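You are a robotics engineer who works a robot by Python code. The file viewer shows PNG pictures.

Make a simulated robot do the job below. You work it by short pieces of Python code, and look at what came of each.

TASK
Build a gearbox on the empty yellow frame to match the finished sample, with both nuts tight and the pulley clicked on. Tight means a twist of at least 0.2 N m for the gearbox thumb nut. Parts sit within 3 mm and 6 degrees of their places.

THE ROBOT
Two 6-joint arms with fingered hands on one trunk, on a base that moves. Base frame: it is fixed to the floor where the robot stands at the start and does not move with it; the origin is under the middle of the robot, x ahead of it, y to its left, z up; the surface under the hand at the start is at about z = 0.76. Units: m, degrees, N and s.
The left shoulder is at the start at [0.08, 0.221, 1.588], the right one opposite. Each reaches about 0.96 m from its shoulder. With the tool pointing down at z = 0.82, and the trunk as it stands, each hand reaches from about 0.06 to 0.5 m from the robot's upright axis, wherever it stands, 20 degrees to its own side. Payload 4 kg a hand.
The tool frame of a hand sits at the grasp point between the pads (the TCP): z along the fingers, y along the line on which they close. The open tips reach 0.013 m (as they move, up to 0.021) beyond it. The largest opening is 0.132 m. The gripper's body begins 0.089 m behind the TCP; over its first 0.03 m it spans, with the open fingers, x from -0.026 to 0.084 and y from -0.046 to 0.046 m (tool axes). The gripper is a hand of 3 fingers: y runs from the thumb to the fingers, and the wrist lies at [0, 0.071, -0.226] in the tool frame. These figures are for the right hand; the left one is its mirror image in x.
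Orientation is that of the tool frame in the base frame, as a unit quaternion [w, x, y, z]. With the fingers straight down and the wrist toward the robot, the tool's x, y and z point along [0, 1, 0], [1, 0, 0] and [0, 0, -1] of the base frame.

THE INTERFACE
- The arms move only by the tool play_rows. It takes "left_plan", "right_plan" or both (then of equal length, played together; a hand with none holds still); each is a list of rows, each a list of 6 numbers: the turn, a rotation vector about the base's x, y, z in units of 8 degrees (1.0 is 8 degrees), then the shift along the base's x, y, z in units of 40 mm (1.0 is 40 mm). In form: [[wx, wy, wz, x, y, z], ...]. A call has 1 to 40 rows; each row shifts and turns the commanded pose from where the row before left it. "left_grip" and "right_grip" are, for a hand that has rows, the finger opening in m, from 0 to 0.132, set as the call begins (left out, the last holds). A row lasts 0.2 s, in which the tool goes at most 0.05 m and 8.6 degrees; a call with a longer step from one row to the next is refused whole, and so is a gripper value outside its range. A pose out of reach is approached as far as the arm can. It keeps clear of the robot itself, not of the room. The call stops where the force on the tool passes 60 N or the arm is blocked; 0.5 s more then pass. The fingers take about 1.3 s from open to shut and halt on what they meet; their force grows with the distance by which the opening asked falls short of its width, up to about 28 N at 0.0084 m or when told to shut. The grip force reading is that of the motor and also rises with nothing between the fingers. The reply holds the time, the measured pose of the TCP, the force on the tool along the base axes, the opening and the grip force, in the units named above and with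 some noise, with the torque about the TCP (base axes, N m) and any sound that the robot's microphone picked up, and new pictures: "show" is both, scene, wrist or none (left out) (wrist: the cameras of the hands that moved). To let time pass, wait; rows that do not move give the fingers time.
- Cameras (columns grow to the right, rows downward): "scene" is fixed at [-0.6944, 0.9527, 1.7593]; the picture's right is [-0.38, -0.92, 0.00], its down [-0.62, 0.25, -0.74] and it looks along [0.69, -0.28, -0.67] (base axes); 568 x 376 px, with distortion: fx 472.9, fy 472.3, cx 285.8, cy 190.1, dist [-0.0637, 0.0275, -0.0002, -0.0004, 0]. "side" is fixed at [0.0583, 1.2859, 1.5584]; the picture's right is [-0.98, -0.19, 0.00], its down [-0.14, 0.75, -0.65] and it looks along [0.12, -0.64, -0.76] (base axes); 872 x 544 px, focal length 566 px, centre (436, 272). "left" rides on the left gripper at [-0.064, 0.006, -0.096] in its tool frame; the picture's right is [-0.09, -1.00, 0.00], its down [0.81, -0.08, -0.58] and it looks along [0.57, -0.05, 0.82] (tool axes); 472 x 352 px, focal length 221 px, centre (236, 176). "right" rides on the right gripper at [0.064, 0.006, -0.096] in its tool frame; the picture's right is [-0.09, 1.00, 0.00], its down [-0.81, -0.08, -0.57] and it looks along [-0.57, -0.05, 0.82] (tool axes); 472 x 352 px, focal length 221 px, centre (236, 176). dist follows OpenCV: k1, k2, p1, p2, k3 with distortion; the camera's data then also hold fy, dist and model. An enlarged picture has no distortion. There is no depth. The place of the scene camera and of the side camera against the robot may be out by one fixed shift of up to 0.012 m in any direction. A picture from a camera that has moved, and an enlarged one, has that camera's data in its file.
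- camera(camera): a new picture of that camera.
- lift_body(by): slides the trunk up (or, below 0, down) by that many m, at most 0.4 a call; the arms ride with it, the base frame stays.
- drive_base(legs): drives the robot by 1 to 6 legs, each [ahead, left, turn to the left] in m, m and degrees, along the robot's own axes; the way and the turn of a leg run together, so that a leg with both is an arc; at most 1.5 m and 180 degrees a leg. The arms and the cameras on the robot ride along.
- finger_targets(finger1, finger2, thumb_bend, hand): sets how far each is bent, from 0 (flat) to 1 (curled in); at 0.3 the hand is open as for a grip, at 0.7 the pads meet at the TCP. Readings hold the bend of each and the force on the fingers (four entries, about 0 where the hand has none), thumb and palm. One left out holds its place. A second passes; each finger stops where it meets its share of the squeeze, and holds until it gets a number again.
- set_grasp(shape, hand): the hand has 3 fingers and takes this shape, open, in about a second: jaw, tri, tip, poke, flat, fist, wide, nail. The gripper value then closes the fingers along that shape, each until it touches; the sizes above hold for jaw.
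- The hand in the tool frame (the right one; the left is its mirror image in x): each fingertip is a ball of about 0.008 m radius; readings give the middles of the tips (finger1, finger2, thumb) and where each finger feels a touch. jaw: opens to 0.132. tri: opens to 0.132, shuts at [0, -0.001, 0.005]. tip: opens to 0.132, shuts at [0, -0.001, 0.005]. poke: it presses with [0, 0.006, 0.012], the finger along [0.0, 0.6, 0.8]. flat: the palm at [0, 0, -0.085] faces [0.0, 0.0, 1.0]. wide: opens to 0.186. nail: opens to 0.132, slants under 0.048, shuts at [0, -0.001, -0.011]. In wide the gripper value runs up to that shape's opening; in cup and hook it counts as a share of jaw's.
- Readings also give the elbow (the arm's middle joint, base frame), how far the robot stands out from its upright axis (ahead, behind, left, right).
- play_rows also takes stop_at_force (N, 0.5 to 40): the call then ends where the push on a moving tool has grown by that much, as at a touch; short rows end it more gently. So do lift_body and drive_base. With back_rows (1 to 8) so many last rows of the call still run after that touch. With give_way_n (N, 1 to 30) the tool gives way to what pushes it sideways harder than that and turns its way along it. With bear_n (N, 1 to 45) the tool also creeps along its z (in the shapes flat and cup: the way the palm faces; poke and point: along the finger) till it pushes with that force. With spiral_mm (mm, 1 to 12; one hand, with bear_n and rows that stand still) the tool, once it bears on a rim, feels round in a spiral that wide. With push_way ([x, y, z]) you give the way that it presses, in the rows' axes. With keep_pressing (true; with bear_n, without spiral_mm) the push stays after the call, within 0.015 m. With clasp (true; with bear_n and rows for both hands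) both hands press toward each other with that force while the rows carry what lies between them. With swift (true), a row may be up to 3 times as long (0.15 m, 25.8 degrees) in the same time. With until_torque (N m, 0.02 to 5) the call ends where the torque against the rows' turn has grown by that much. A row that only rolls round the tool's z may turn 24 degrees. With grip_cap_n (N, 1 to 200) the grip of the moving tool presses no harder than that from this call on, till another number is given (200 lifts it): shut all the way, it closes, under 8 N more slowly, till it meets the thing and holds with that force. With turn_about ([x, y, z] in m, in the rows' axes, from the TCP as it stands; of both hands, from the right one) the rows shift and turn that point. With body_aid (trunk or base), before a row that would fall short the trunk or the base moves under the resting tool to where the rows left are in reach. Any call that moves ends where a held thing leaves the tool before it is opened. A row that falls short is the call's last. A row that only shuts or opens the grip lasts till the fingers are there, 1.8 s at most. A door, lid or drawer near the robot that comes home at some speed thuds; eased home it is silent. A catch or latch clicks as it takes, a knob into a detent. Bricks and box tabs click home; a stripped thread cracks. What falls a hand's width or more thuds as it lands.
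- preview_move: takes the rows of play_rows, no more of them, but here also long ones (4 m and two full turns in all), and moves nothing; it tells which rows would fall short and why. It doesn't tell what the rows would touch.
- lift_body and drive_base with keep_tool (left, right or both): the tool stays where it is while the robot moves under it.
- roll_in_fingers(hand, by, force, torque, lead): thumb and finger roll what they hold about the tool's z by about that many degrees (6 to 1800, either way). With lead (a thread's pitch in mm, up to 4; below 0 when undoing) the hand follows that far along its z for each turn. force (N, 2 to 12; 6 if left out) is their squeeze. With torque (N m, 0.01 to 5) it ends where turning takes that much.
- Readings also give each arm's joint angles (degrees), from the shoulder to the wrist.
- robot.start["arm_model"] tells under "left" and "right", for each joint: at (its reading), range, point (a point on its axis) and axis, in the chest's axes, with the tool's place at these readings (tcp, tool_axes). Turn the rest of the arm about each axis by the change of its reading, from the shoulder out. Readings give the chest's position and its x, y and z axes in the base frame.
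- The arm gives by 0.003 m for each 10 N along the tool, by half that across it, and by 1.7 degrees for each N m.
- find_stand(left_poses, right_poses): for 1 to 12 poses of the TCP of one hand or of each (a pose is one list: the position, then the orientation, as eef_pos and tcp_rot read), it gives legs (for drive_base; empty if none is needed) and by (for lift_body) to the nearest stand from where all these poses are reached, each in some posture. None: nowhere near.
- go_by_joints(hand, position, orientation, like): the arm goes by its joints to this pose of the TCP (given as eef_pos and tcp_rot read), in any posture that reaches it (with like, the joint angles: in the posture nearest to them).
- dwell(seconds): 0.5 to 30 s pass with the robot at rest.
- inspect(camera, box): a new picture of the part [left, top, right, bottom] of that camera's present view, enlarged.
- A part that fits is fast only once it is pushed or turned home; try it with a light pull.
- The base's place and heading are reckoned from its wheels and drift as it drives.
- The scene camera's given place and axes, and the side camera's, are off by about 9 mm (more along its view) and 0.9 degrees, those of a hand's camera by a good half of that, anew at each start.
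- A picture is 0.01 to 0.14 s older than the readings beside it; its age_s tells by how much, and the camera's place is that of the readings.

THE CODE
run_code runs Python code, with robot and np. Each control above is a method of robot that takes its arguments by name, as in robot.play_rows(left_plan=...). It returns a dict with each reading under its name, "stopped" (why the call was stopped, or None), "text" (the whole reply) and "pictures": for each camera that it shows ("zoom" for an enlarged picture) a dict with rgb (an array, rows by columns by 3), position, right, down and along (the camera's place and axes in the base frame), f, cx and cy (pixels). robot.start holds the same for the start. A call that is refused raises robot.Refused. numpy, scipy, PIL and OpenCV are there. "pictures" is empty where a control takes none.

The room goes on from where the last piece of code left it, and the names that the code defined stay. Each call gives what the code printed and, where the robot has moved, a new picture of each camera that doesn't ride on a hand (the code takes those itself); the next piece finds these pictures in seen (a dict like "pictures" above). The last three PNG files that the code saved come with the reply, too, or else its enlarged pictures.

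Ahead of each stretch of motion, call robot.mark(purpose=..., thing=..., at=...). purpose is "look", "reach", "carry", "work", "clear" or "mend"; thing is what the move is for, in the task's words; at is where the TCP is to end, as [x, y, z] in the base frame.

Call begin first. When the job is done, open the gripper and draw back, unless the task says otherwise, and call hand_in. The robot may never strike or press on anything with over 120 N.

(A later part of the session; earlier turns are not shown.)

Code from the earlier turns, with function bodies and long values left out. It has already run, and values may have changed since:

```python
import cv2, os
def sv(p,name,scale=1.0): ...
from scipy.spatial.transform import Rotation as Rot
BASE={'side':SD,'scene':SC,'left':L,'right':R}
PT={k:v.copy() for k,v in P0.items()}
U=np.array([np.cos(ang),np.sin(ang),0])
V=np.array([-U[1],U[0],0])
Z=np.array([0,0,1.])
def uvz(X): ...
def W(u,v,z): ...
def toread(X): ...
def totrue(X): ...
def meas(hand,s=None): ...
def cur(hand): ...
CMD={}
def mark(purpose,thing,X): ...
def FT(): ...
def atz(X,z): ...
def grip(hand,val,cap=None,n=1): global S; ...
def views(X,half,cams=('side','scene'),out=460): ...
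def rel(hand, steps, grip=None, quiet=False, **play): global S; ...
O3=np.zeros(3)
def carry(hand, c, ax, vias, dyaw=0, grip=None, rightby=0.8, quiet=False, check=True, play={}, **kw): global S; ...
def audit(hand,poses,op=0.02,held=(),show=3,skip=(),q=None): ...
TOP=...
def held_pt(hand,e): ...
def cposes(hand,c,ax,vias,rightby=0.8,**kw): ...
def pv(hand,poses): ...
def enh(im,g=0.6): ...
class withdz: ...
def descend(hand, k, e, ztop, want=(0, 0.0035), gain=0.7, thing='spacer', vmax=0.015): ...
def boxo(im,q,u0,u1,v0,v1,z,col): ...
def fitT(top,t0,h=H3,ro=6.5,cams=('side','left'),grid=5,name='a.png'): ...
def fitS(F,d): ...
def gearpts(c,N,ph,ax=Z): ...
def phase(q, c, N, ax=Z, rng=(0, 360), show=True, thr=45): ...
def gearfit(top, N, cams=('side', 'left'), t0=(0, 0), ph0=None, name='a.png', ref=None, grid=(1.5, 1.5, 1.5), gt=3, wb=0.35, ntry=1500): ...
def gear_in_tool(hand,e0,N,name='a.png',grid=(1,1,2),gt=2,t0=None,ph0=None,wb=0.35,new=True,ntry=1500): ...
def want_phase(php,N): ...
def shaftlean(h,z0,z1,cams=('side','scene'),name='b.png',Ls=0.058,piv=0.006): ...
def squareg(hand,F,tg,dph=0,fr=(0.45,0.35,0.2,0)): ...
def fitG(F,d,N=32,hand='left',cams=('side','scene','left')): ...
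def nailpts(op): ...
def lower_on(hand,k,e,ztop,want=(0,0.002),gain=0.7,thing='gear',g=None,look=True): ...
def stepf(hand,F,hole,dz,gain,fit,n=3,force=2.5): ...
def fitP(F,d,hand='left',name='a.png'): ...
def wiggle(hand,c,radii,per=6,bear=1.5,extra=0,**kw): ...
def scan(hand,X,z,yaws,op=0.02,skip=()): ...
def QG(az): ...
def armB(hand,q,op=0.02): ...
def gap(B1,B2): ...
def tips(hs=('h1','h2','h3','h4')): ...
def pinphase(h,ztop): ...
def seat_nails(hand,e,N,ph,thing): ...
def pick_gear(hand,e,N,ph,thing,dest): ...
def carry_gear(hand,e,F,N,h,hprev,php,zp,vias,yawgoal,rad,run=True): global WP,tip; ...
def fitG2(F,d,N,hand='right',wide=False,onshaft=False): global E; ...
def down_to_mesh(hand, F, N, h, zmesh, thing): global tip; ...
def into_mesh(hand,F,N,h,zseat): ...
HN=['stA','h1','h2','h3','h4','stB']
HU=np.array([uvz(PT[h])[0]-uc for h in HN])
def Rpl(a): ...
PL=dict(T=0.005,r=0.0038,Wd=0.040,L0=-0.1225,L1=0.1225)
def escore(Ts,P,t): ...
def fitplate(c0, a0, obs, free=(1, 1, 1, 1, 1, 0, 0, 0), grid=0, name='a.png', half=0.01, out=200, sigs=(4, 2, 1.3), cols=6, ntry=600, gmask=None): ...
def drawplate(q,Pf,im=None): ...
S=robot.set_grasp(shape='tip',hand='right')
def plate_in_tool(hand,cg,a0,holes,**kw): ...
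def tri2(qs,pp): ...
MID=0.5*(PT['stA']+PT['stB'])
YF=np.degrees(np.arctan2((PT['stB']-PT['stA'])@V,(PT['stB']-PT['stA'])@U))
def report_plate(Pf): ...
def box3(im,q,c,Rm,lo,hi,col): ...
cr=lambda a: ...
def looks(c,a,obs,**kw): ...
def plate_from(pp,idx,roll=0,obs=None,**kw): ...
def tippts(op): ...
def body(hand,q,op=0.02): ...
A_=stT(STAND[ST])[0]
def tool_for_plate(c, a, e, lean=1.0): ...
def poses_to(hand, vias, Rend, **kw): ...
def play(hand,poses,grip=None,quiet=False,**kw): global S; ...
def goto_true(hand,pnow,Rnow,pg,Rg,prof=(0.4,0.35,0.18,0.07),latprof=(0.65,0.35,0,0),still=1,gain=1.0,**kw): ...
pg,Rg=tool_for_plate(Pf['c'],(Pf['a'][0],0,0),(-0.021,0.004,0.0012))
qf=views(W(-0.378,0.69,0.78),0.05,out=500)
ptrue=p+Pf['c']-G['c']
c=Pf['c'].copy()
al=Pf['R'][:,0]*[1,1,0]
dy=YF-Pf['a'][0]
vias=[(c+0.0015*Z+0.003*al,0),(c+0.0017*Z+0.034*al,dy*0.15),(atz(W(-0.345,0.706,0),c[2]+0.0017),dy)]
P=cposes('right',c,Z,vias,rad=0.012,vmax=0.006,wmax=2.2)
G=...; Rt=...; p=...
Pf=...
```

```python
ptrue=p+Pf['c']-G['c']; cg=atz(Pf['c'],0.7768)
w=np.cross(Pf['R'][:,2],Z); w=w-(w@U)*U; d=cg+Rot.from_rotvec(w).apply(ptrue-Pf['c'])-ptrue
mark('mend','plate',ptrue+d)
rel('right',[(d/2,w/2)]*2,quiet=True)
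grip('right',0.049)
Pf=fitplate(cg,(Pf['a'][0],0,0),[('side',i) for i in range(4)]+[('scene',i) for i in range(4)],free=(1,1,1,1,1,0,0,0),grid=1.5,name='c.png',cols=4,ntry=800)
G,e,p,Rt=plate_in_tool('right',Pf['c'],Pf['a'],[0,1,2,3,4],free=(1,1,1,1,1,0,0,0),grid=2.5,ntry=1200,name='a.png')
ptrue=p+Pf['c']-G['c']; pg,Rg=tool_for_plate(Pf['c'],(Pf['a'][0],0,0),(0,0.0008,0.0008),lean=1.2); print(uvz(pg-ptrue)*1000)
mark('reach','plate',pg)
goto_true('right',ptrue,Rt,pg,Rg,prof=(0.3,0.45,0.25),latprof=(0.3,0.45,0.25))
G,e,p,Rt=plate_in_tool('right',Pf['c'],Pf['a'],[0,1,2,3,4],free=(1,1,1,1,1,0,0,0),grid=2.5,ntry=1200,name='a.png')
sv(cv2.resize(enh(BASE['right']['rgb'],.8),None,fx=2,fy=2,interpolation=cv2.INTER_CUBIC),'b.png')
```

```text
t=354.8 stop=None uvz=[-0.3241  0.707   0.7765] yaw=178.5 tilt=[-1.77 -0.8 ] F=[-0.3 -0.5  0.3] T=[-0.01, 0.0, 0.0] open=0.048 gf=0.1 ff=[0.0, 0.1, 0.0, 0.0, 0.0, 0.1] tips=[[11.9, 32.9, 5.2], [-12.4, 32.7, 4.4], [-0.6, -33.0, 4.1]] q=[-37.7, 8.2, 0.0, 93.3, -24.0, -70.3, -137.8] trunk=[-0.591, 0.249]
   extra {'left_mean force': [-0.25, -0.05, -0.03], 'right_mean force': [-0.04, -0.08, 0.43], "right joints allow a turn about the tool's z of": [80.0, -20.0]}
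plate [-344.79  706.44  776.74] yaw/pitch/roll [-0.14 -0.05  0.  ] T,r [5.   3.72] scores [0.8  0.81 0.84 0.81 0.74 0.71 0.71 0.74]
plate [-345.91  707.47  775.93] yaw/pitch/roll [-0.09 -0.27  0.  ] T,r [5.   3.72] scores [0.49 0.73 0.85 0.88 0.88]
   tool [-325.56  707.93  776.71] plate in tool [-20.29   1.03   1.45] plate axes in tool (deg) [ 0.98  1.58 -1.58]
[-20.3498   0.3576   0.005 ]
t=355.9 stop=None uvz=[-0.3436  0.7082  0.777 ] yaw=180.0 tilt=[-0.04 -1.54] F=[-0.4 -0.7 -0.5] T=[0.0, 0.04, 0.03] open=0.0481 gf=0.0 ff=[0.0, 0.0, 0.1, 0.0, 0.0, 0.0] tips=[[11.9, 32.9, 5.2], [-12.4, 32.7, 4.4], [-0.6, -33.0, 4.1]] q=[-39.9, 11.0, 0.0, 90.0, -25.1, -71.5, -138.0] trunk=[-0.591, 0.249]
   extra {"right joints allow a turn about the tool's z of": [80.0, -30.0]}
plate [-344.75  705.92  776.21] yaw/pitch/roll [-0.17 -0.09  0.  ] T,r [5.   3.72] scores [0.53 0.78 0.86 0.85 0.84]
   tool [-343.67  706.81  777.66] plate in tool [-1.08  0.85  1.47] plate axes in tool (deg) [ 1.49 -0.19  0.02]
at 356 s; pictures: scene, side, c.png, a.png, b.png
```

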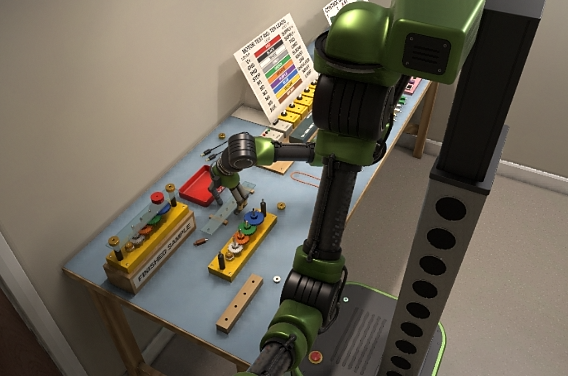

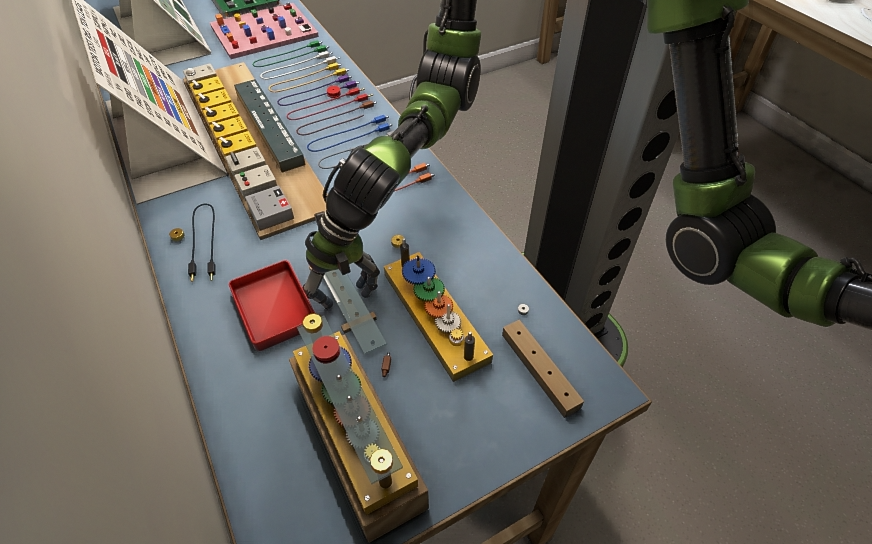

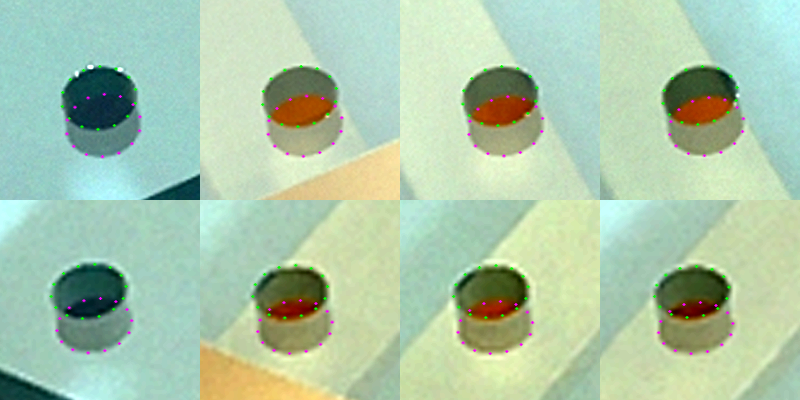

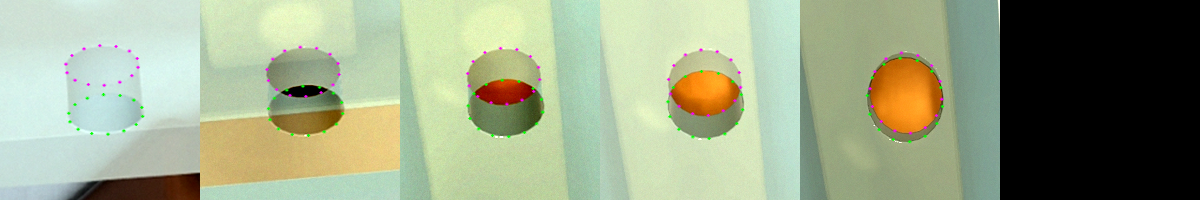

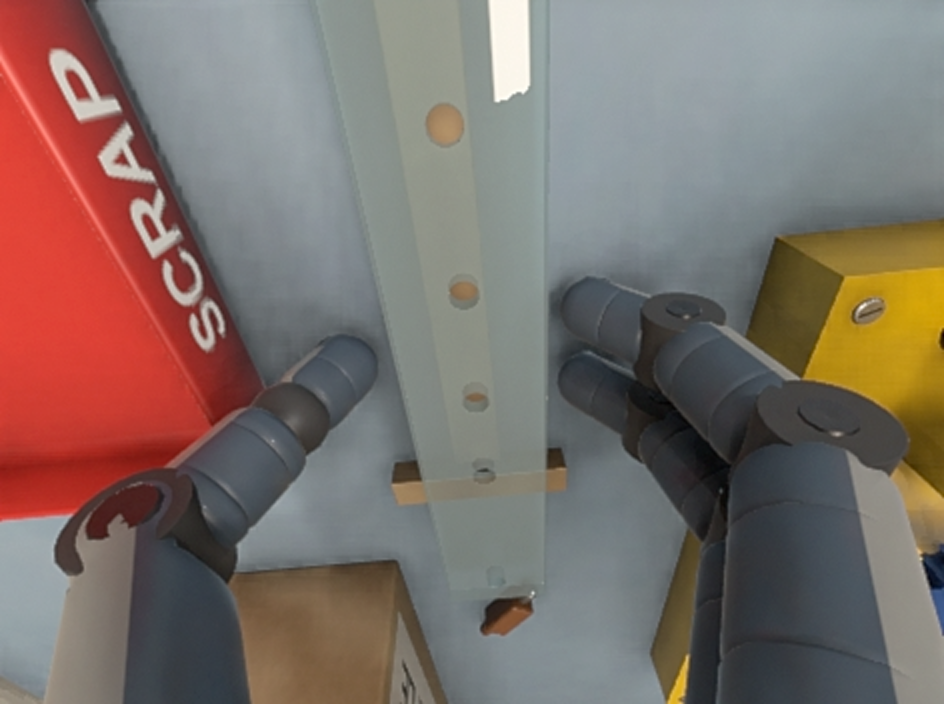

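```python
grip('right',0.0,cap=7)
HL=[0,1,2,3,4]
G,e,p,Rt=plate_in_tool('right',G['c'],G['a'],HL,free=(1,1,1,1,1,1,0,0),grid=1.5,ntry=800,name='a.png')
ff=S['right_finger forces']
if min(ff[0],ff[1])>2 and ff[4]>5:
    mark('carry','plate',atz(MID,FT()+0.055))
    rel('right',[(x*Z,O3) for x in(0.003,0.006,0.008,0.008,0.005)])
    G,e,p,Rt=plate_in_tool('right',G['c']+0.03*Z,G['a'],HL,free=(1,1,1,1,1,1,0,0),grid=2,ntry=1500,name='a.png')
    sv(cv2.resize(enh(BASE['right']['rgb'],.8),None,fx=2,fy=2,interpolation=cv2.INTER_CUBIC),'b.png')
```

```text
t=357.1 stop=None uvz=[-0.3437  0.7083  0.7766] yaw=179.9 tilt=[-0.04 -1.54] F=[-0.1 -0.7  1. ] T=[-0.01, 0.01, -0.03] open=0.0373 gf=7.1 ff=[2.9, 3.4, 0.0, 0.1, 6.2, 0.0] tips=[[12.0, 26.4, 5.2], [-12.7, 26.2, 5.2], [0.2, -26.5, 3.9]] q=[-39.9, 11.0, 0.0, 90.0, -25.0, -71.4, -137.9] trunk=[-0.591, 0.249]
   extra {'left_mean force': [0.25, -0.01, -0.02], 'right_mean force': [-0.03, 0.11, 0.11], 'right_touch': [[0.0121, 0.0195, 0.0049], [-0.0113, 0.0202, 0.0052], [0.0003, -0.0205, 0.004]], "right joints allow a turn about the tool's z of": [80.0, -30.0]}
plate [-344.46  706.73  776.61] yaw/pitch/roll [-0.43 -0.02  1.4 ] T,r [5.   3.72] scores [0.52 0.82 0.87 0.86 0.83]
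   tool [-343.61  706.96  777.31] plate in tool [-0.85  0.21  0.71] plate axes in tool (deg) [ 2.9  -0.08  0.27]
t=358.5 stop=None uvz=[-0.3434  0.7072  0.8073] yaw=179.9 tilt=[-0.04 -1.54] F=[ 0.5 -0.5 -0.2] T=[0.02, -0.01, -0.02] open=0.0361 gf=7.0 ff=[2.9, 3.7, 0.0, 0.0, 6.6, 0.0] tips=[[12.0, 26.4, 5.2], [-12.7, 26.2, 5.2], [0.2, -26.5, 3.9]] q=[-39.9, 11.5, 0.0, 94.3, -24.4, -75.8, -140.0] trunk=[-0.591, 0.249]
   extra {'right_touch': [[0.0112, 0.0202, 0.0052], [-0.0108, 0.0201, 0.0049], [-0.0002, -0.0204, 0.0039]], "right joints allow a turn about the tool's z of": [70.0, -20.0]}
plate [-345.41  707.15  806.94] yaw/pitch/roll [-0.45 -0.34  0.65] T,r [5.   3.72] scores [0.63 0.89 0.86 0.86 0.8 ]
   tool [-344.57  707.14  807.95] plate in tool [-0.84 -0.03  1.01] plate axes in tool (deg) [ 2.19 -0.36  0.37]
at 359 s; pictures: scene, side, a.png, b.png
```

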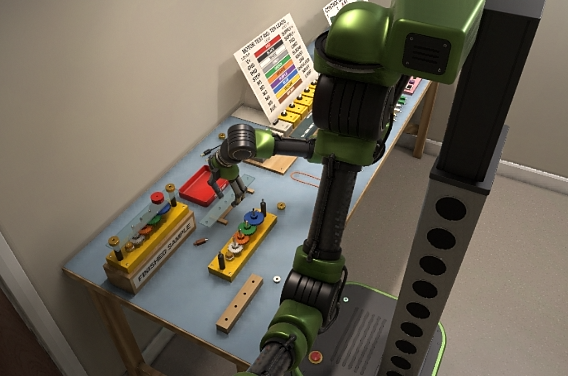

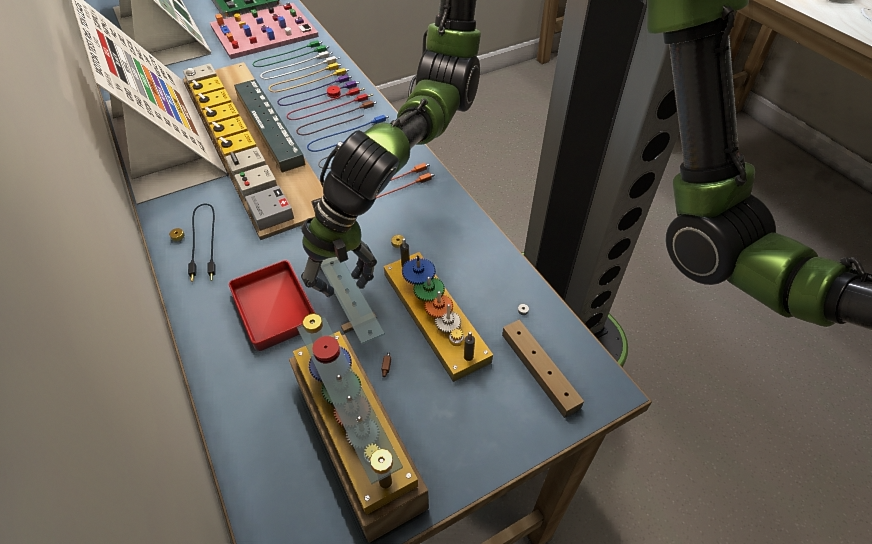

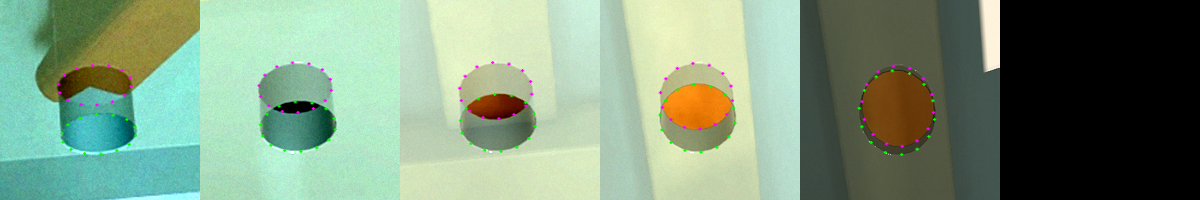

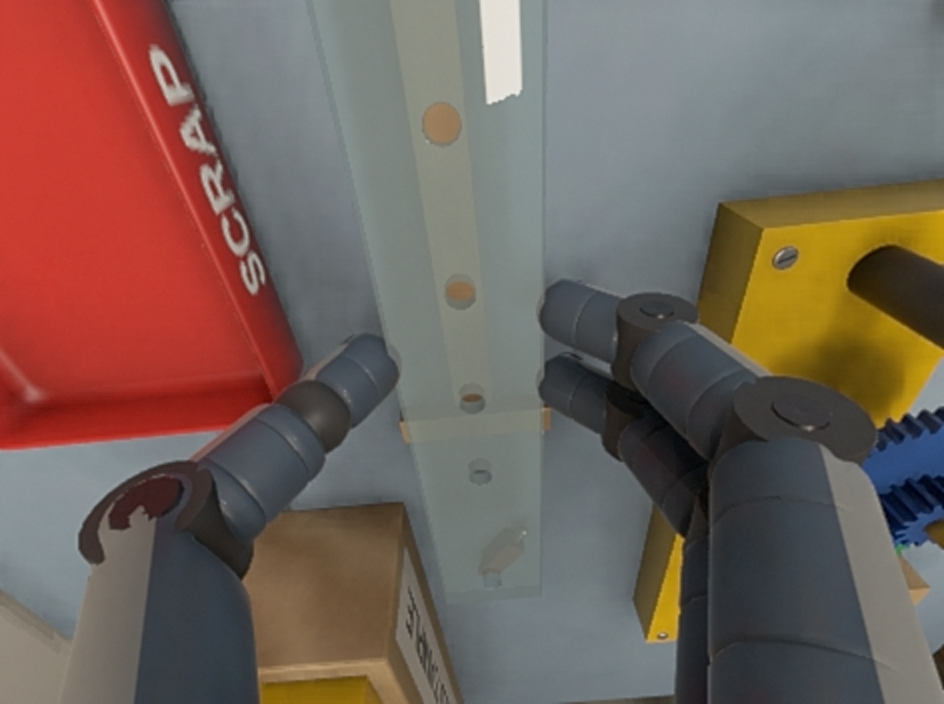

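```python
EP=e.copy(); c=held_pt('right',EP); dy=YF-G['a'][0]
held=[((EP[0]+a,EP[1]+b,EP[2]+0.0025),0.003) for a in np.linspace(-0.12,0.12,49) for b in(-0.018,-0.009,0,0.009,0.018)]
vias=[(W(-0.352,0.703,0.85),0.3*dy),(W(-0.385,0.688,0.873),dy)]
P=cposes('right',c,Z,vias,rad=0.02,vmax=0.010); print(len(P),pv('right',P)); audit('right',P,0.037,held=held,show=3)
carry('right',c,Z,vias,rad=0.02,vmax=0.010)
if not S['stopped']:
    G,e,p,Rt=plate_in_tool('right',held_pt('right',EP),(YF,-0.3,0.6),HL,free=(1,1,1,1,1,1,0,0),grid=2.5,ntry=2000,name='a.png')
    sv(cv2.resize(enh(BASE['right']['rgb'],.8),None,fx=2,fy=2,interpolation=cv2.INTER_CUBIC),'b.png')
    qf=views(p-0.003*Z,0.04,out=500); sv(np.hstack([drawplate(q,G) for q in qf]),'c.png')
```

```text
11 every row is in reach
0 [-0.345  0.707  0.812] [ -40   12    0   94  -25  -76 -140] dq 1 0.0 (34, 'tray', 15) (19, 'sample', 10) other arm 324
3 [-0.35   0.704  0.838] [ -41   13    0   97  -24  -80 -142] dq 1 0.0 (46, 'gb', 9) (22, 'sample', 15) other arm 311
6 [-0.364  0.697  0.86 ] [ -43   15    0   99  -25  -84 -142] dq 1 0.0 (52, 'gb', 9) (37, 'sample', 30) other arm 293
9 [-0.382  0.689  0.873] [ -45   16    0   99  -26  -86 -141] dq 1 0.0 (51, 'gb', 8) (49, 'Sframe', 40) other arm 274
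10 [-0.384  0.688  0.874] [ -45   16    0   99  -26  -86 -141] dq 0 0.0 (52, 'sh4', 11) (50, 'Sframe', 45) other arm 272
11 rows; off target mm [1.8 0.6 0.3]
t=361.3 stop=None uvz=[-0.3824  0.6886  0.8743] yaw=180.4 tilt=[-0.09 -1.69] F=[-0.4  0.1 -1.3] T=[-0.01, 0.02, 0.03] open=0.0361 gf=7.3 ff=[2.9, 3.8, 0.1, 0.1, 6.7, 0.0] tips=[[12.0, 26.4, 5.2], [-12.7, 26.2, 5.2], [0.2, -26.5, 3.9]] q=[-45.1, 15.8, 0.0, 99.9, -26.1, -86.6, -140.3] trunk=[-0.591, 0.249]
   extra {'right_touch': [[0.012, 0.0199, 0.0055], [-0.0111, 0.0201, 0.0054], [0.0009, -0.0198, 0.0039]], "right joints allow a turn about the tool's z of": [50.0, -30.0]}
plate [-382.15  688.26  873.77] yaw/pitch/roll [ 0.02 -0.21  0.91] T,r [5.   3.72] scores [0.64 0.83 0.85 0.89 0.83]
   tool [-381.37  688.28  874.74] plate in tool [-0.78 -0.02  0.96] plate axes in tool (deg) [ 2.52 -0.33  0.4 ]
at 361 s; pictures: scene, side, a.png, b.png, c.png
```

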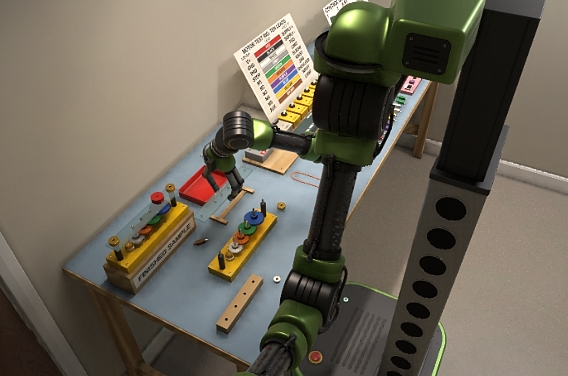

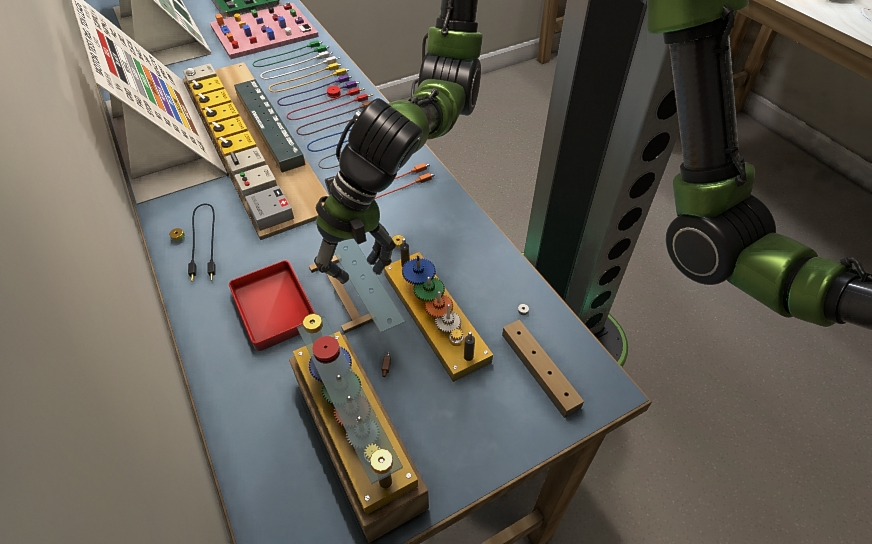

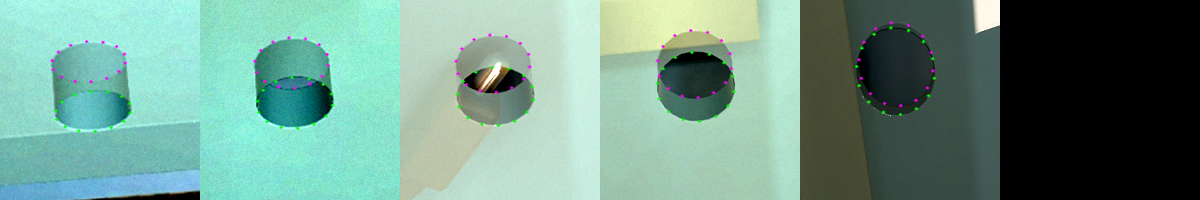

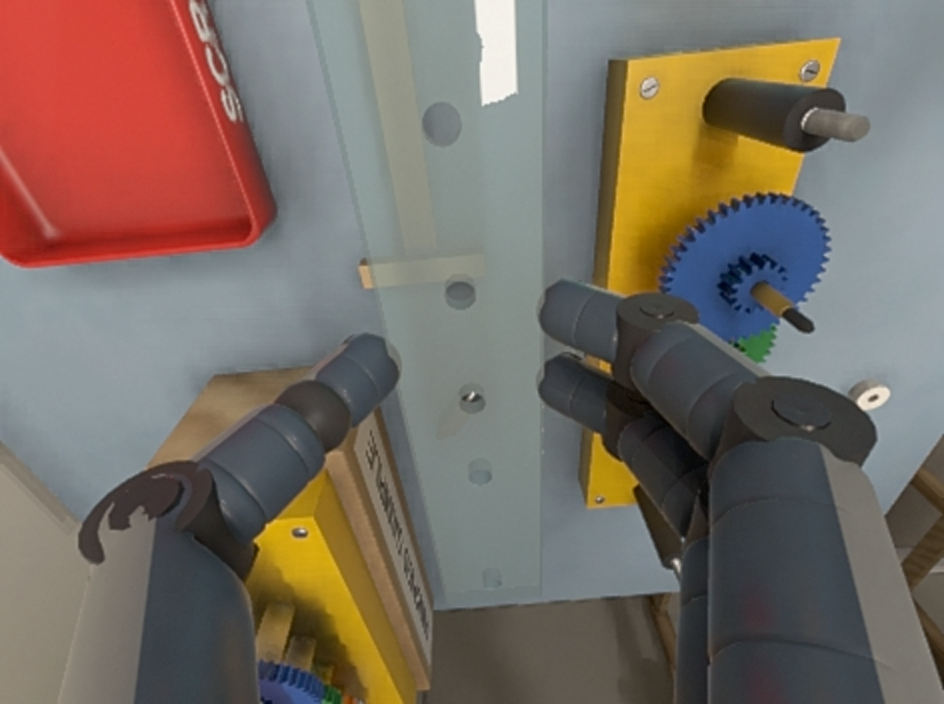

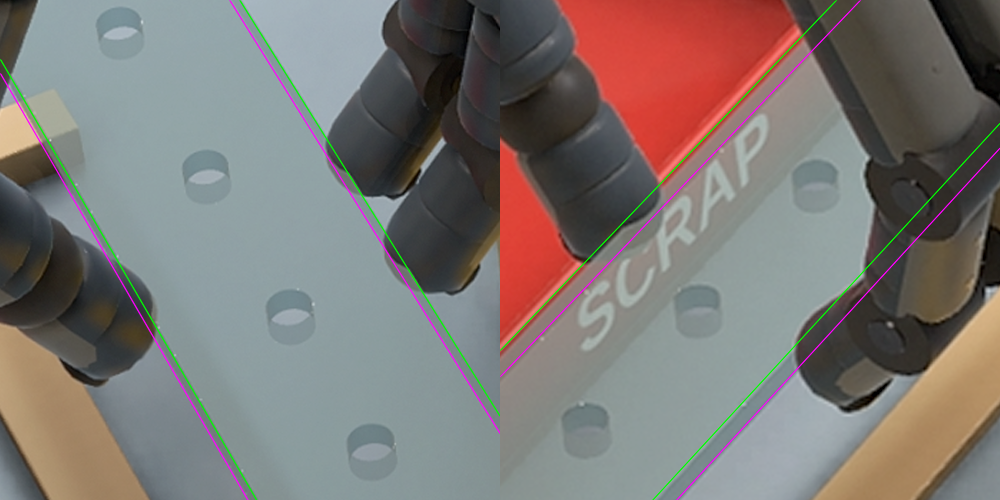

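```python
TG={0:PT['stA'],1:TOP['h1'],2:TOP['h2'],3:TOP['h3'],4:TOP['h4'],5:PT['stB']}
def report_plate(Pf):
    for i,h in enumerate(HN):
        X=Pf['c']+Pf['R']@np.array([HU[i],0,-PL['T']]); print('  ',h,'hole bottom - tip',(uvz(X-TG[i])*1000).round(2),'height',round((X[2]-FT())*1000,1))
OBS=[('side',0),('side',1),('side',2),('side',3),('scene',0),('scene',1),('scene',2),('scene',3),('scene',4),('scene',5)]
EP=e.copy(); c=held_pt('right',EP); dy=YF-G['a'][0]
vias=[(W(-0.438,0.655,0.876),0.6*dy),(atz(MID+0.025*V,0.875),dy),(atz(MID,0.8715),dy)]
P=cposes('right',c,Z,vias,rad=0.025,vmax=0.010); print(len(P),pv('right',P)); audit('right',P,0.037,held=held,show=2)
mark('carry','plate',totrue(P[-1][0]))
carry('right',c,Z,vias,rad=0.025,vmax=0.010)
if not S['stopped']:
    G,e,p,Rt=plate_in_tool('right',held_pt('right',EP),(YF,-0.3,0.8),HL,free=(1,1,1,1,1,0,0,0),grid=2.5,ntry=2000,name='a.png')
    sv(cv2.resize(enh(BASE['right']['rgb'],.8),None,fx=2,fy=2,interpolation=cv2.INTER_CUBIC),'b.png')
    Pf=fitplate(G['c'],G['a'],OBS,free=(1,1,1,1,1,0,0,0),grid=2,name='c.png',cols=5,ntry=1200); report_plate(Pf)
```

```text
15 every row is in reach
0 [-0.388  0.685  0.874] [ -46   16    0   99  -26  -86 -140] dq 1 0.0 (50, 'sh4', 11) (52, 'Sframe', 45) other arm 268
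2 [-0.404  0.675  0.875] [ -48   17    0   98  -27  -87 -138] dq 1 0.0 (42, 'sh4', 2) (58, 'gb', 134) other arm 252
4 [-0.42   0.665  0.876] [ -50   18    0   97  -28  -88 -136] dq 1 0.0 (36, 'sh4', 4) (53, 'gb', 154) other arm 236
6 [-0.434  0.652  0.877] [ -52   18    0   96  -29  -89 -135] dq 1 0.0 (34, 'sh4', 4) (42, 'stA', 4) other arm 219
8 [-0.442  0.635  0.876] [ -55   18    0   97  -30  -90 -133] dq 1 0.0 (22, 'sh3', 1) (26, 'sh4', 174) other arm 200
10 [-0.446  0.616  0.876] [ -57   17    0   98  -31  -91 -132] dq 1 0.0 (18, 'sh3', 1) (11, 'sh4', 179) other arm 183
12 [-0.447  0.597  0.874] [ -59   15    0  100  -32  -92 -130] dq 1 0.0 (21, 'sh2', 7) (6, 'sh4', 178) other arm 167
14 [-0.447  0.589  0.872] [ -60   15    0  101  -32  -93 -130] dq 0 0.0 (26, 'sh2', 7) (5, 'sh4', 177) other arm 159
15 rows; off target mm [-0.5  1.9  0.7]
t=364.6 stop=None uvz=[-0.4476  0.5904  0.8732] yaw=180.9 tilt=[-0.02 -1.28] F=[-0.1  0.1 -0.5] T=[0.0, 0.0, 0.01] open=0.0362 gf=6.8 ff=[3.6, 3.6, 0.1, 0.0, 7.3, 0.1] tips=[[12.0, 26.4, 5.2], [-12.7, 26.2, 5.2], [0.2, -26.5, 3.9]] q=[-59.8, 14.2, 0.0, 101.8, -32.6, -92.9, -129.2] trunk=[-0.591, 0.249]
   extra {'right_touch': [[0.0124, 0.0196, 0.0047], [-0.0112, 0.0202, 0.0051], [-0.0001, -0.0207, 0.0036]], "right joints allow a turn about the tool's z of": [40.0, -40.0]}
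plate [-446.95  588.66  871.44] yaw/pitch/roll [0.59 0.21 0.8 ] T,r [5.   3.72] scores [0.48 0.71 0.71 0.86 0.73]
   tool [-446.03  588.46  872.54] plate in tool [-0.92 -0.24  1.1 ] plate axes in tool (deg) [1.91 0.25 0.21]
plate [-447.05  589.79  871.74] yaw/pitch/roll [0.59 0.45 0.8 ] T,r [5.   3.72] scores [0.69 0.64 0.67 0.74 0.7  0.7  0.64 0.51 0.08 0.67]
   stA hole bottom - tip [ 0.96  0.75 13.33] height 79.3
   h1 hole bottom - tip [ 0.65  2.27 21.85] height 79.8
   h2 hole bottom - tip [ 2.15  1.83 22.01] height 80.1
   h3 hole bottom - tip [ 1.29  1.74 22.53] height 80.3
   h4 hole bottom - tip [0.68 2.11 6.49] height 80.6
   stB hole bottom - tip [ 0.94  1.98 15.11] height 81.0
at 365 s; pictures: scene, side, a.png, b.png, c.png
```

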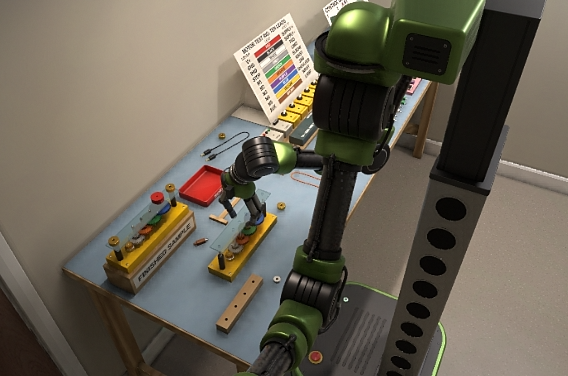

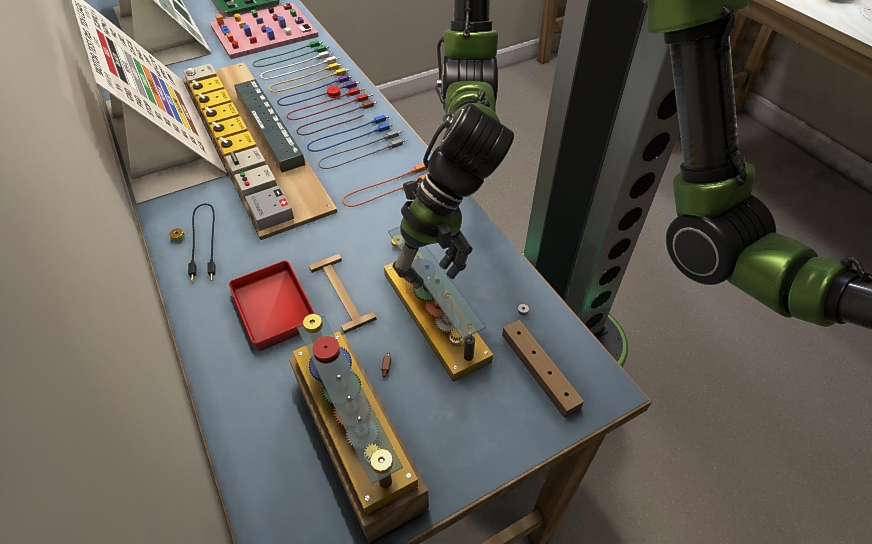

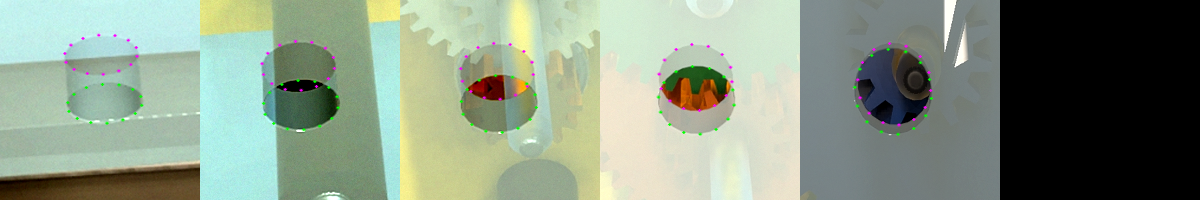

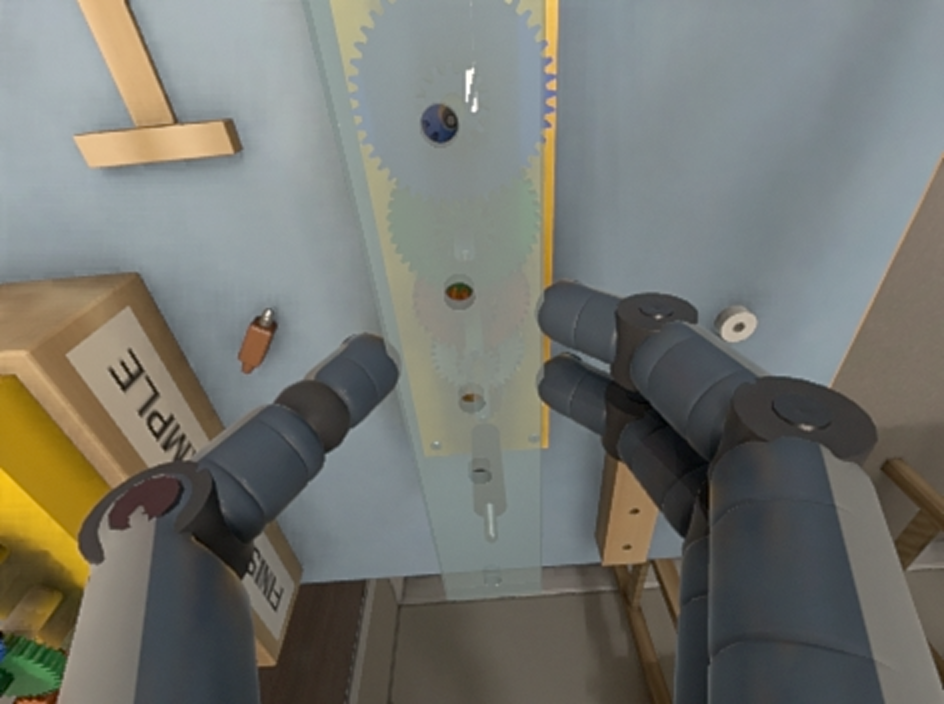

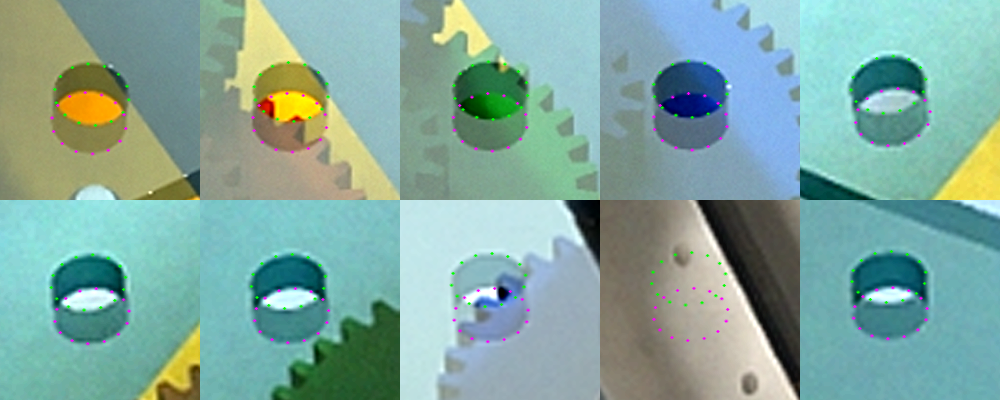

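```python
OBS=[('side',0),('side',1),('side',2),('side',3),('scene',0),('scene',1),('scene',2),('scene',3),('scene',5)]
def plate_step(Pf,height,gain=0.85,gyaw=0.8,gp=0.7,n=4,bias=(0,-0.0003),force=3,hand='right'):
    goal=MID+bias[0]*U+bias[1]*V; lat=(goal-Pf['c'])*[1,1,0]*gain; dz=Pf['c'][2]-PL['T']-(FT()+height)
    dyaw=(YF-Pf['a'][0])*gyaw; dp=-Pf['a'][1]*gp; w=np.radians(dyaw)*Z-np.radians(dp)*V
    mark('carry','plate',cur(hand)[:3]+lat-dz*Z); old=CMD[hand]
    rel(hand,[(lat*(i==0)-dz/n*Z,w*(i==0)) for i in range(n)],stop_at_force=force)
    cg=Pf['c']+lat-dz*Z
    if S['stopped']: cg[2]=Pf['c'][2]+(meas(hand)[0]-old[0])[2]
    P2=fitplate(cg,(Pf['a'][0]+dyaw,Pf['a'][1]+dp,Pf['a'][2]),OBS,free=(1,1,1,1,1,0,0,0),grid=1.8,name='c.png',cols=5,ntry=1500); report_plate(P2)
    G,e,p,Rt=plate_in_tool(hand,P2['c'],P2['a'],HL,free=(1,1,1,1,1,0,0,0),grid=2,ntry=1200,name='a.png')
    if S['stopped']: CMD[hand]=(toread(p+P2['c']-G['c']),Rot.from_rotvec(A_.T@w).as_matrix()@old[1])
    return P2
Pf=plate_step(Pf,0.069,n=4)
```

```text
t=366.1 stop=None uvz=[-0.4473  0.5888  0.8612] yaw=180.9 tilt=[-0.02 -1.28] F=[-0.5 -0.8 -0.9] T=[0.0, 0.0, -0.02] open=0.0362 gf=6.5 ff=[3.6, 3.5, 0.0, 0.1, 7.2, 0.0] tips=[[12.0, 26.4, 5.2], [-12.7, 26.2, 5.2], [0.2, -26.5, 3.9]] q=[-59.9, 13.6, 0.0, 100.5, -32.6, -91.5, -128.1] trunk=[-0.591, 0.249]
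   extra {'right_touch': [[0.012, 0.0199, 0.0048], [-0.011, 0.0197, 0.0048], [0.0, -0.0202, 0.0035]], "right joints allow a turn about the tool's z of": [40.0, -40.0]}
plate [-447.59  588.55  859.82] yaw/pitch/roll [0.59 0.45 0.8 ] T,r [5.   3.72] scores [0.66 0.68 0.75 0.76 0.55 0.6  0.59 0.59 0.58]
   stA hole bottom - tip [ 0.42 -0.5   1.41] height 67.4
   h1 hole bottom - tip [0.12 1.02 9.94] height 67.9
   h2 hole bottom - tip [ 1.62  0.58 10.09] height 68.1
   h3 hole bottom - tip [ 0.75  0.5  10.62] height 68.4
   h4 hole bottom - tip [ 0.15  0.87 -5.42] height 68.7
   stB hole bottom - tip [0.41 0.74 3.2 ] height 69.1
plate [-447.62  588.45  859.34] yaw/pitch/roll [0.67 0.22 0.8 ] T,r [5.   3.72] scores [0.44 0.79 0.68 0.88 0.71]
   tool [-446.73  588.22  860.37] plate in tool [-0.89 -0.27  1.02] plate axes in tool (deg) [2.09 0.2  0.2 ]
at 366 s; pictures: scene, side, c.png, a.png
```

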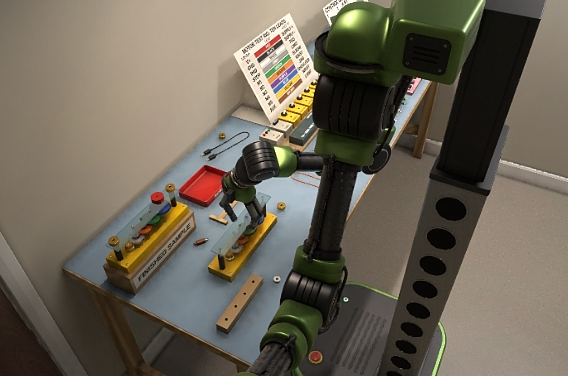

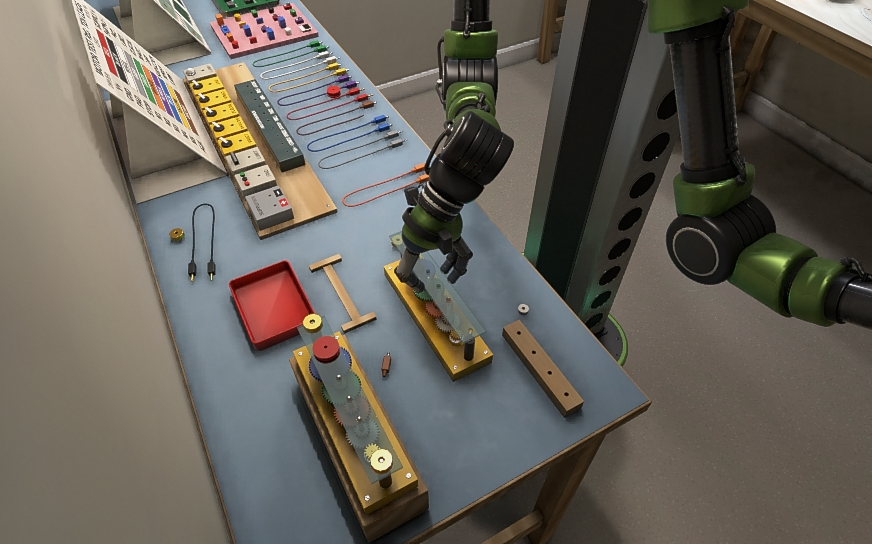

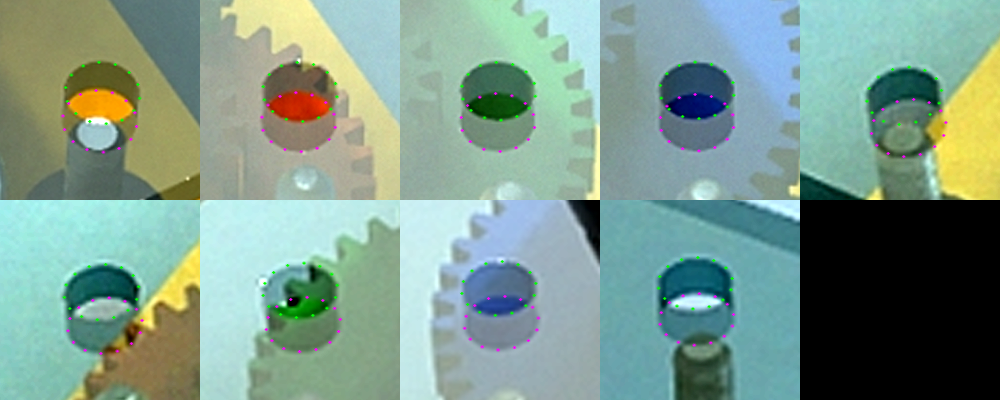

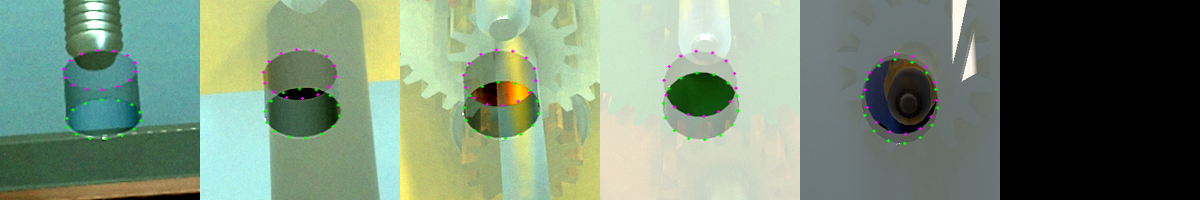

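```python
Pf=plate_step(Pf,0.0642,gain=0.9,gyaw=0.5,gp=0.3,n=3)
```

```text
t=367.1 stop=None uvz=[-0.4475  0.5879  0.8573] yaw=180.3 tilt=[-0.24 -1.63] F=[ 0.5 -0.  -0.4] T=[0.0, -0.02, 0.01] open=0.0362 gf=6.9 ff=[3.7, 3.6, 0.1, 0.0, 7.3, 0.0] tips=[[12.0, 26.4, 5.2], [-12.7, 26.2, 5.2], [0.2, -26.5, 3.9]] q=[-59.9, 13.4, 0.0, 100.2, -32.3, -91.2, -127.3] trunk=[-0.591, 0.249]
   extra {'right_touch': [[0.0121, 0.0204, 0.0052], [-0.0109, 0.0195, 0.0049], [0.0002, -0.0202, 0.0035]], "right joints allow a turn about the tool's z of": [40.0, -40.0]}
plate [-447.93  587.75  856.24] yaw/pitch/roll [0.09 0.4  0.8 ] T,r [5.   3.72] scores [0.65 0.72 0.76 0.76 0.56 0.59 0.64 0.59 0.56]
   stA hole bottom - tip [ 0.07 -0.34 -2.08] height 63.9
   h1 hole bottom - tip [-0.23  0.61  6.39] height 64.3
   h2 hole bottom - tip [ 1.27 -0.11  6.52] height 64.6
   h3 hole bottom - tip [ 0.41 -0.48  7.01] height 64.8
   h4 hole bottom - tip [-0.2  -0.43 -9.06] height 65.1
   stB hole bottom - tip [ 0.07 -1.02 -0.48] height 65.4
plate [-448.18  587.33  855.99] yaw/pitch/roll [0.04 0.11 0.8 ] T,r [5.   3.72] scores [0.35 0.77 0.67 0.87 0.69]
   tool [-447.27  587.1   857.03] plate in tool [-0.91 -0.27  1.04] plate axes in tool (deg) [2.38 0.52 0.15]
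at 367 s; pictures: scene, side, c.png, a.png
```

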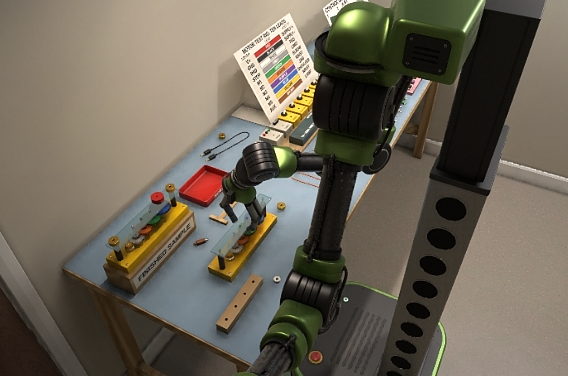

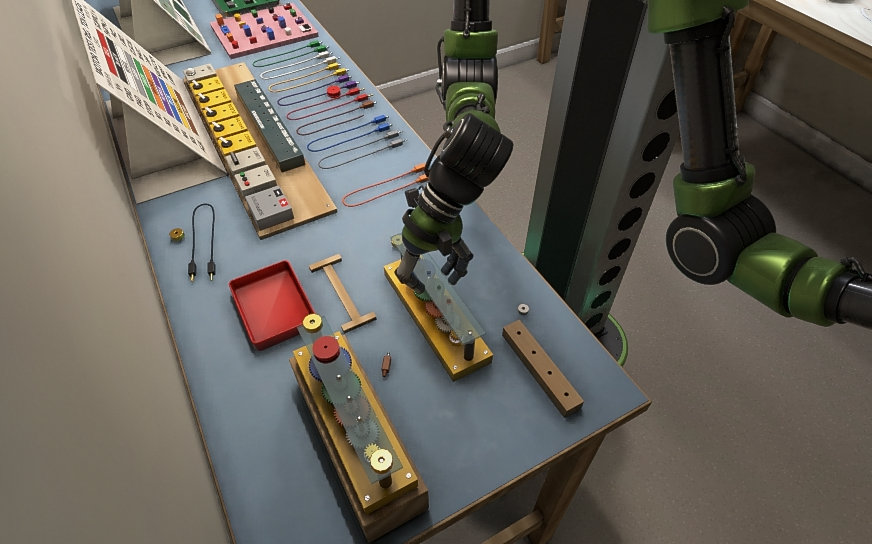

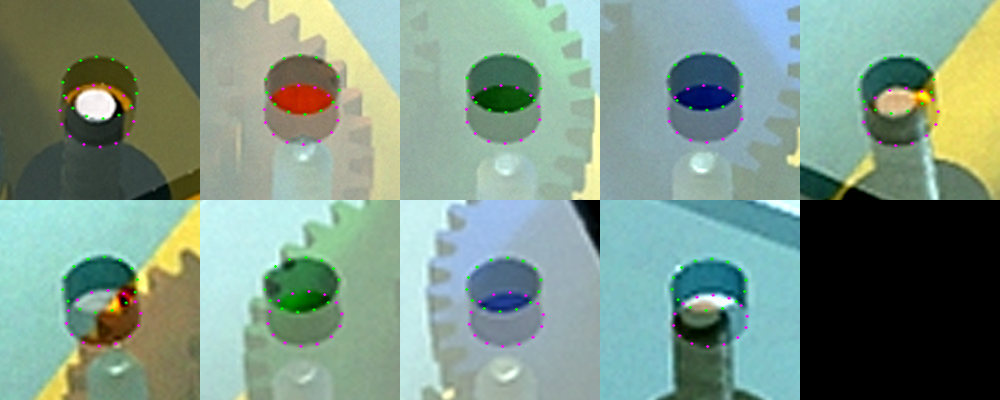

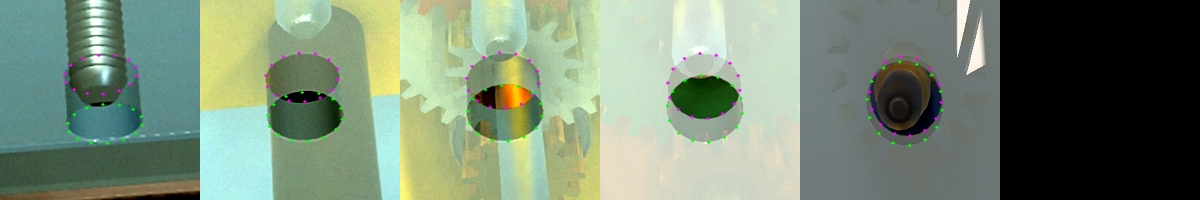

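```python
Pf=plate_step(Pf,0.0595,gain=0.8,gyaw=0.0,gp=0.0,n=3)
```

```text
t=368.2 stop=None uvz=[-0.4484  0.5878  0.8519] yaw=180.4 tilt=[-0.34 -1.68] F=[-0.4  0.6 -0.8] T=[0.03, 0.01, 0.03] open=0.0362 gf=6.7 ff=[3.8, 3.6, 0.0, 0.1, 7.2, 0.0] tips=[[12.0, 26.4, 5.2], [-12.7, 26.2, 5.2], [0.2, -26.5, 3.9]] q=[-59.9, 13.2, 0.0, 99.6, -32.3, -90.6, -126.9] trunk=[-0.591, 0.249]
   extra {'right_touch': [[0.0125, 0.0202, 0.005], [-0.0113, 0.02, 0.0048], [0.0004, -0.0199, 0.0046]], "right joints allow a turn about the tool's z of": [40.0, -40.0]}
plate [-447.87  588.11  851.27] yaw/pitch/roll [0.08 0.11 0.8 ] T,r [5.   3.72] scores [0.5  0.72 0.73 0.73 0.45 0.58 0.63 0.57 0.42]
   stA hole bottom - tip [ 0.1   0.03 -6.49] height 59.5
   h1 hole bottom - tip [-0.2   0.97  1.65] height 59.6
   h2 hole bottom - tip [1.31 0.25 1.62] height 59.7
   h3 hole bottom - tip [ 0.45 -0.13  1.94] height 59.7
   h4 hole bottom - tip [ -0.16  -0.08 -14.32] height 59.8
   stB hole bottom - tip [ 0.1  -0.67 -6.02] height 59.9
plate [-449.24  586.54  849.33] yaw/pitch/roll [0.09 0.08 0.8 ] T,r [5.   3.72] scores [0.29 0.71 0.69 0.81 0.67]
   tool [-448.38  586.31  850.32] plate in tool [-0.85 -0.25  0.99] plate axes in tool (deg) [2.33 0.39 0.18]
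at 368 s; pictures: scene, side, c.png, a.png
```

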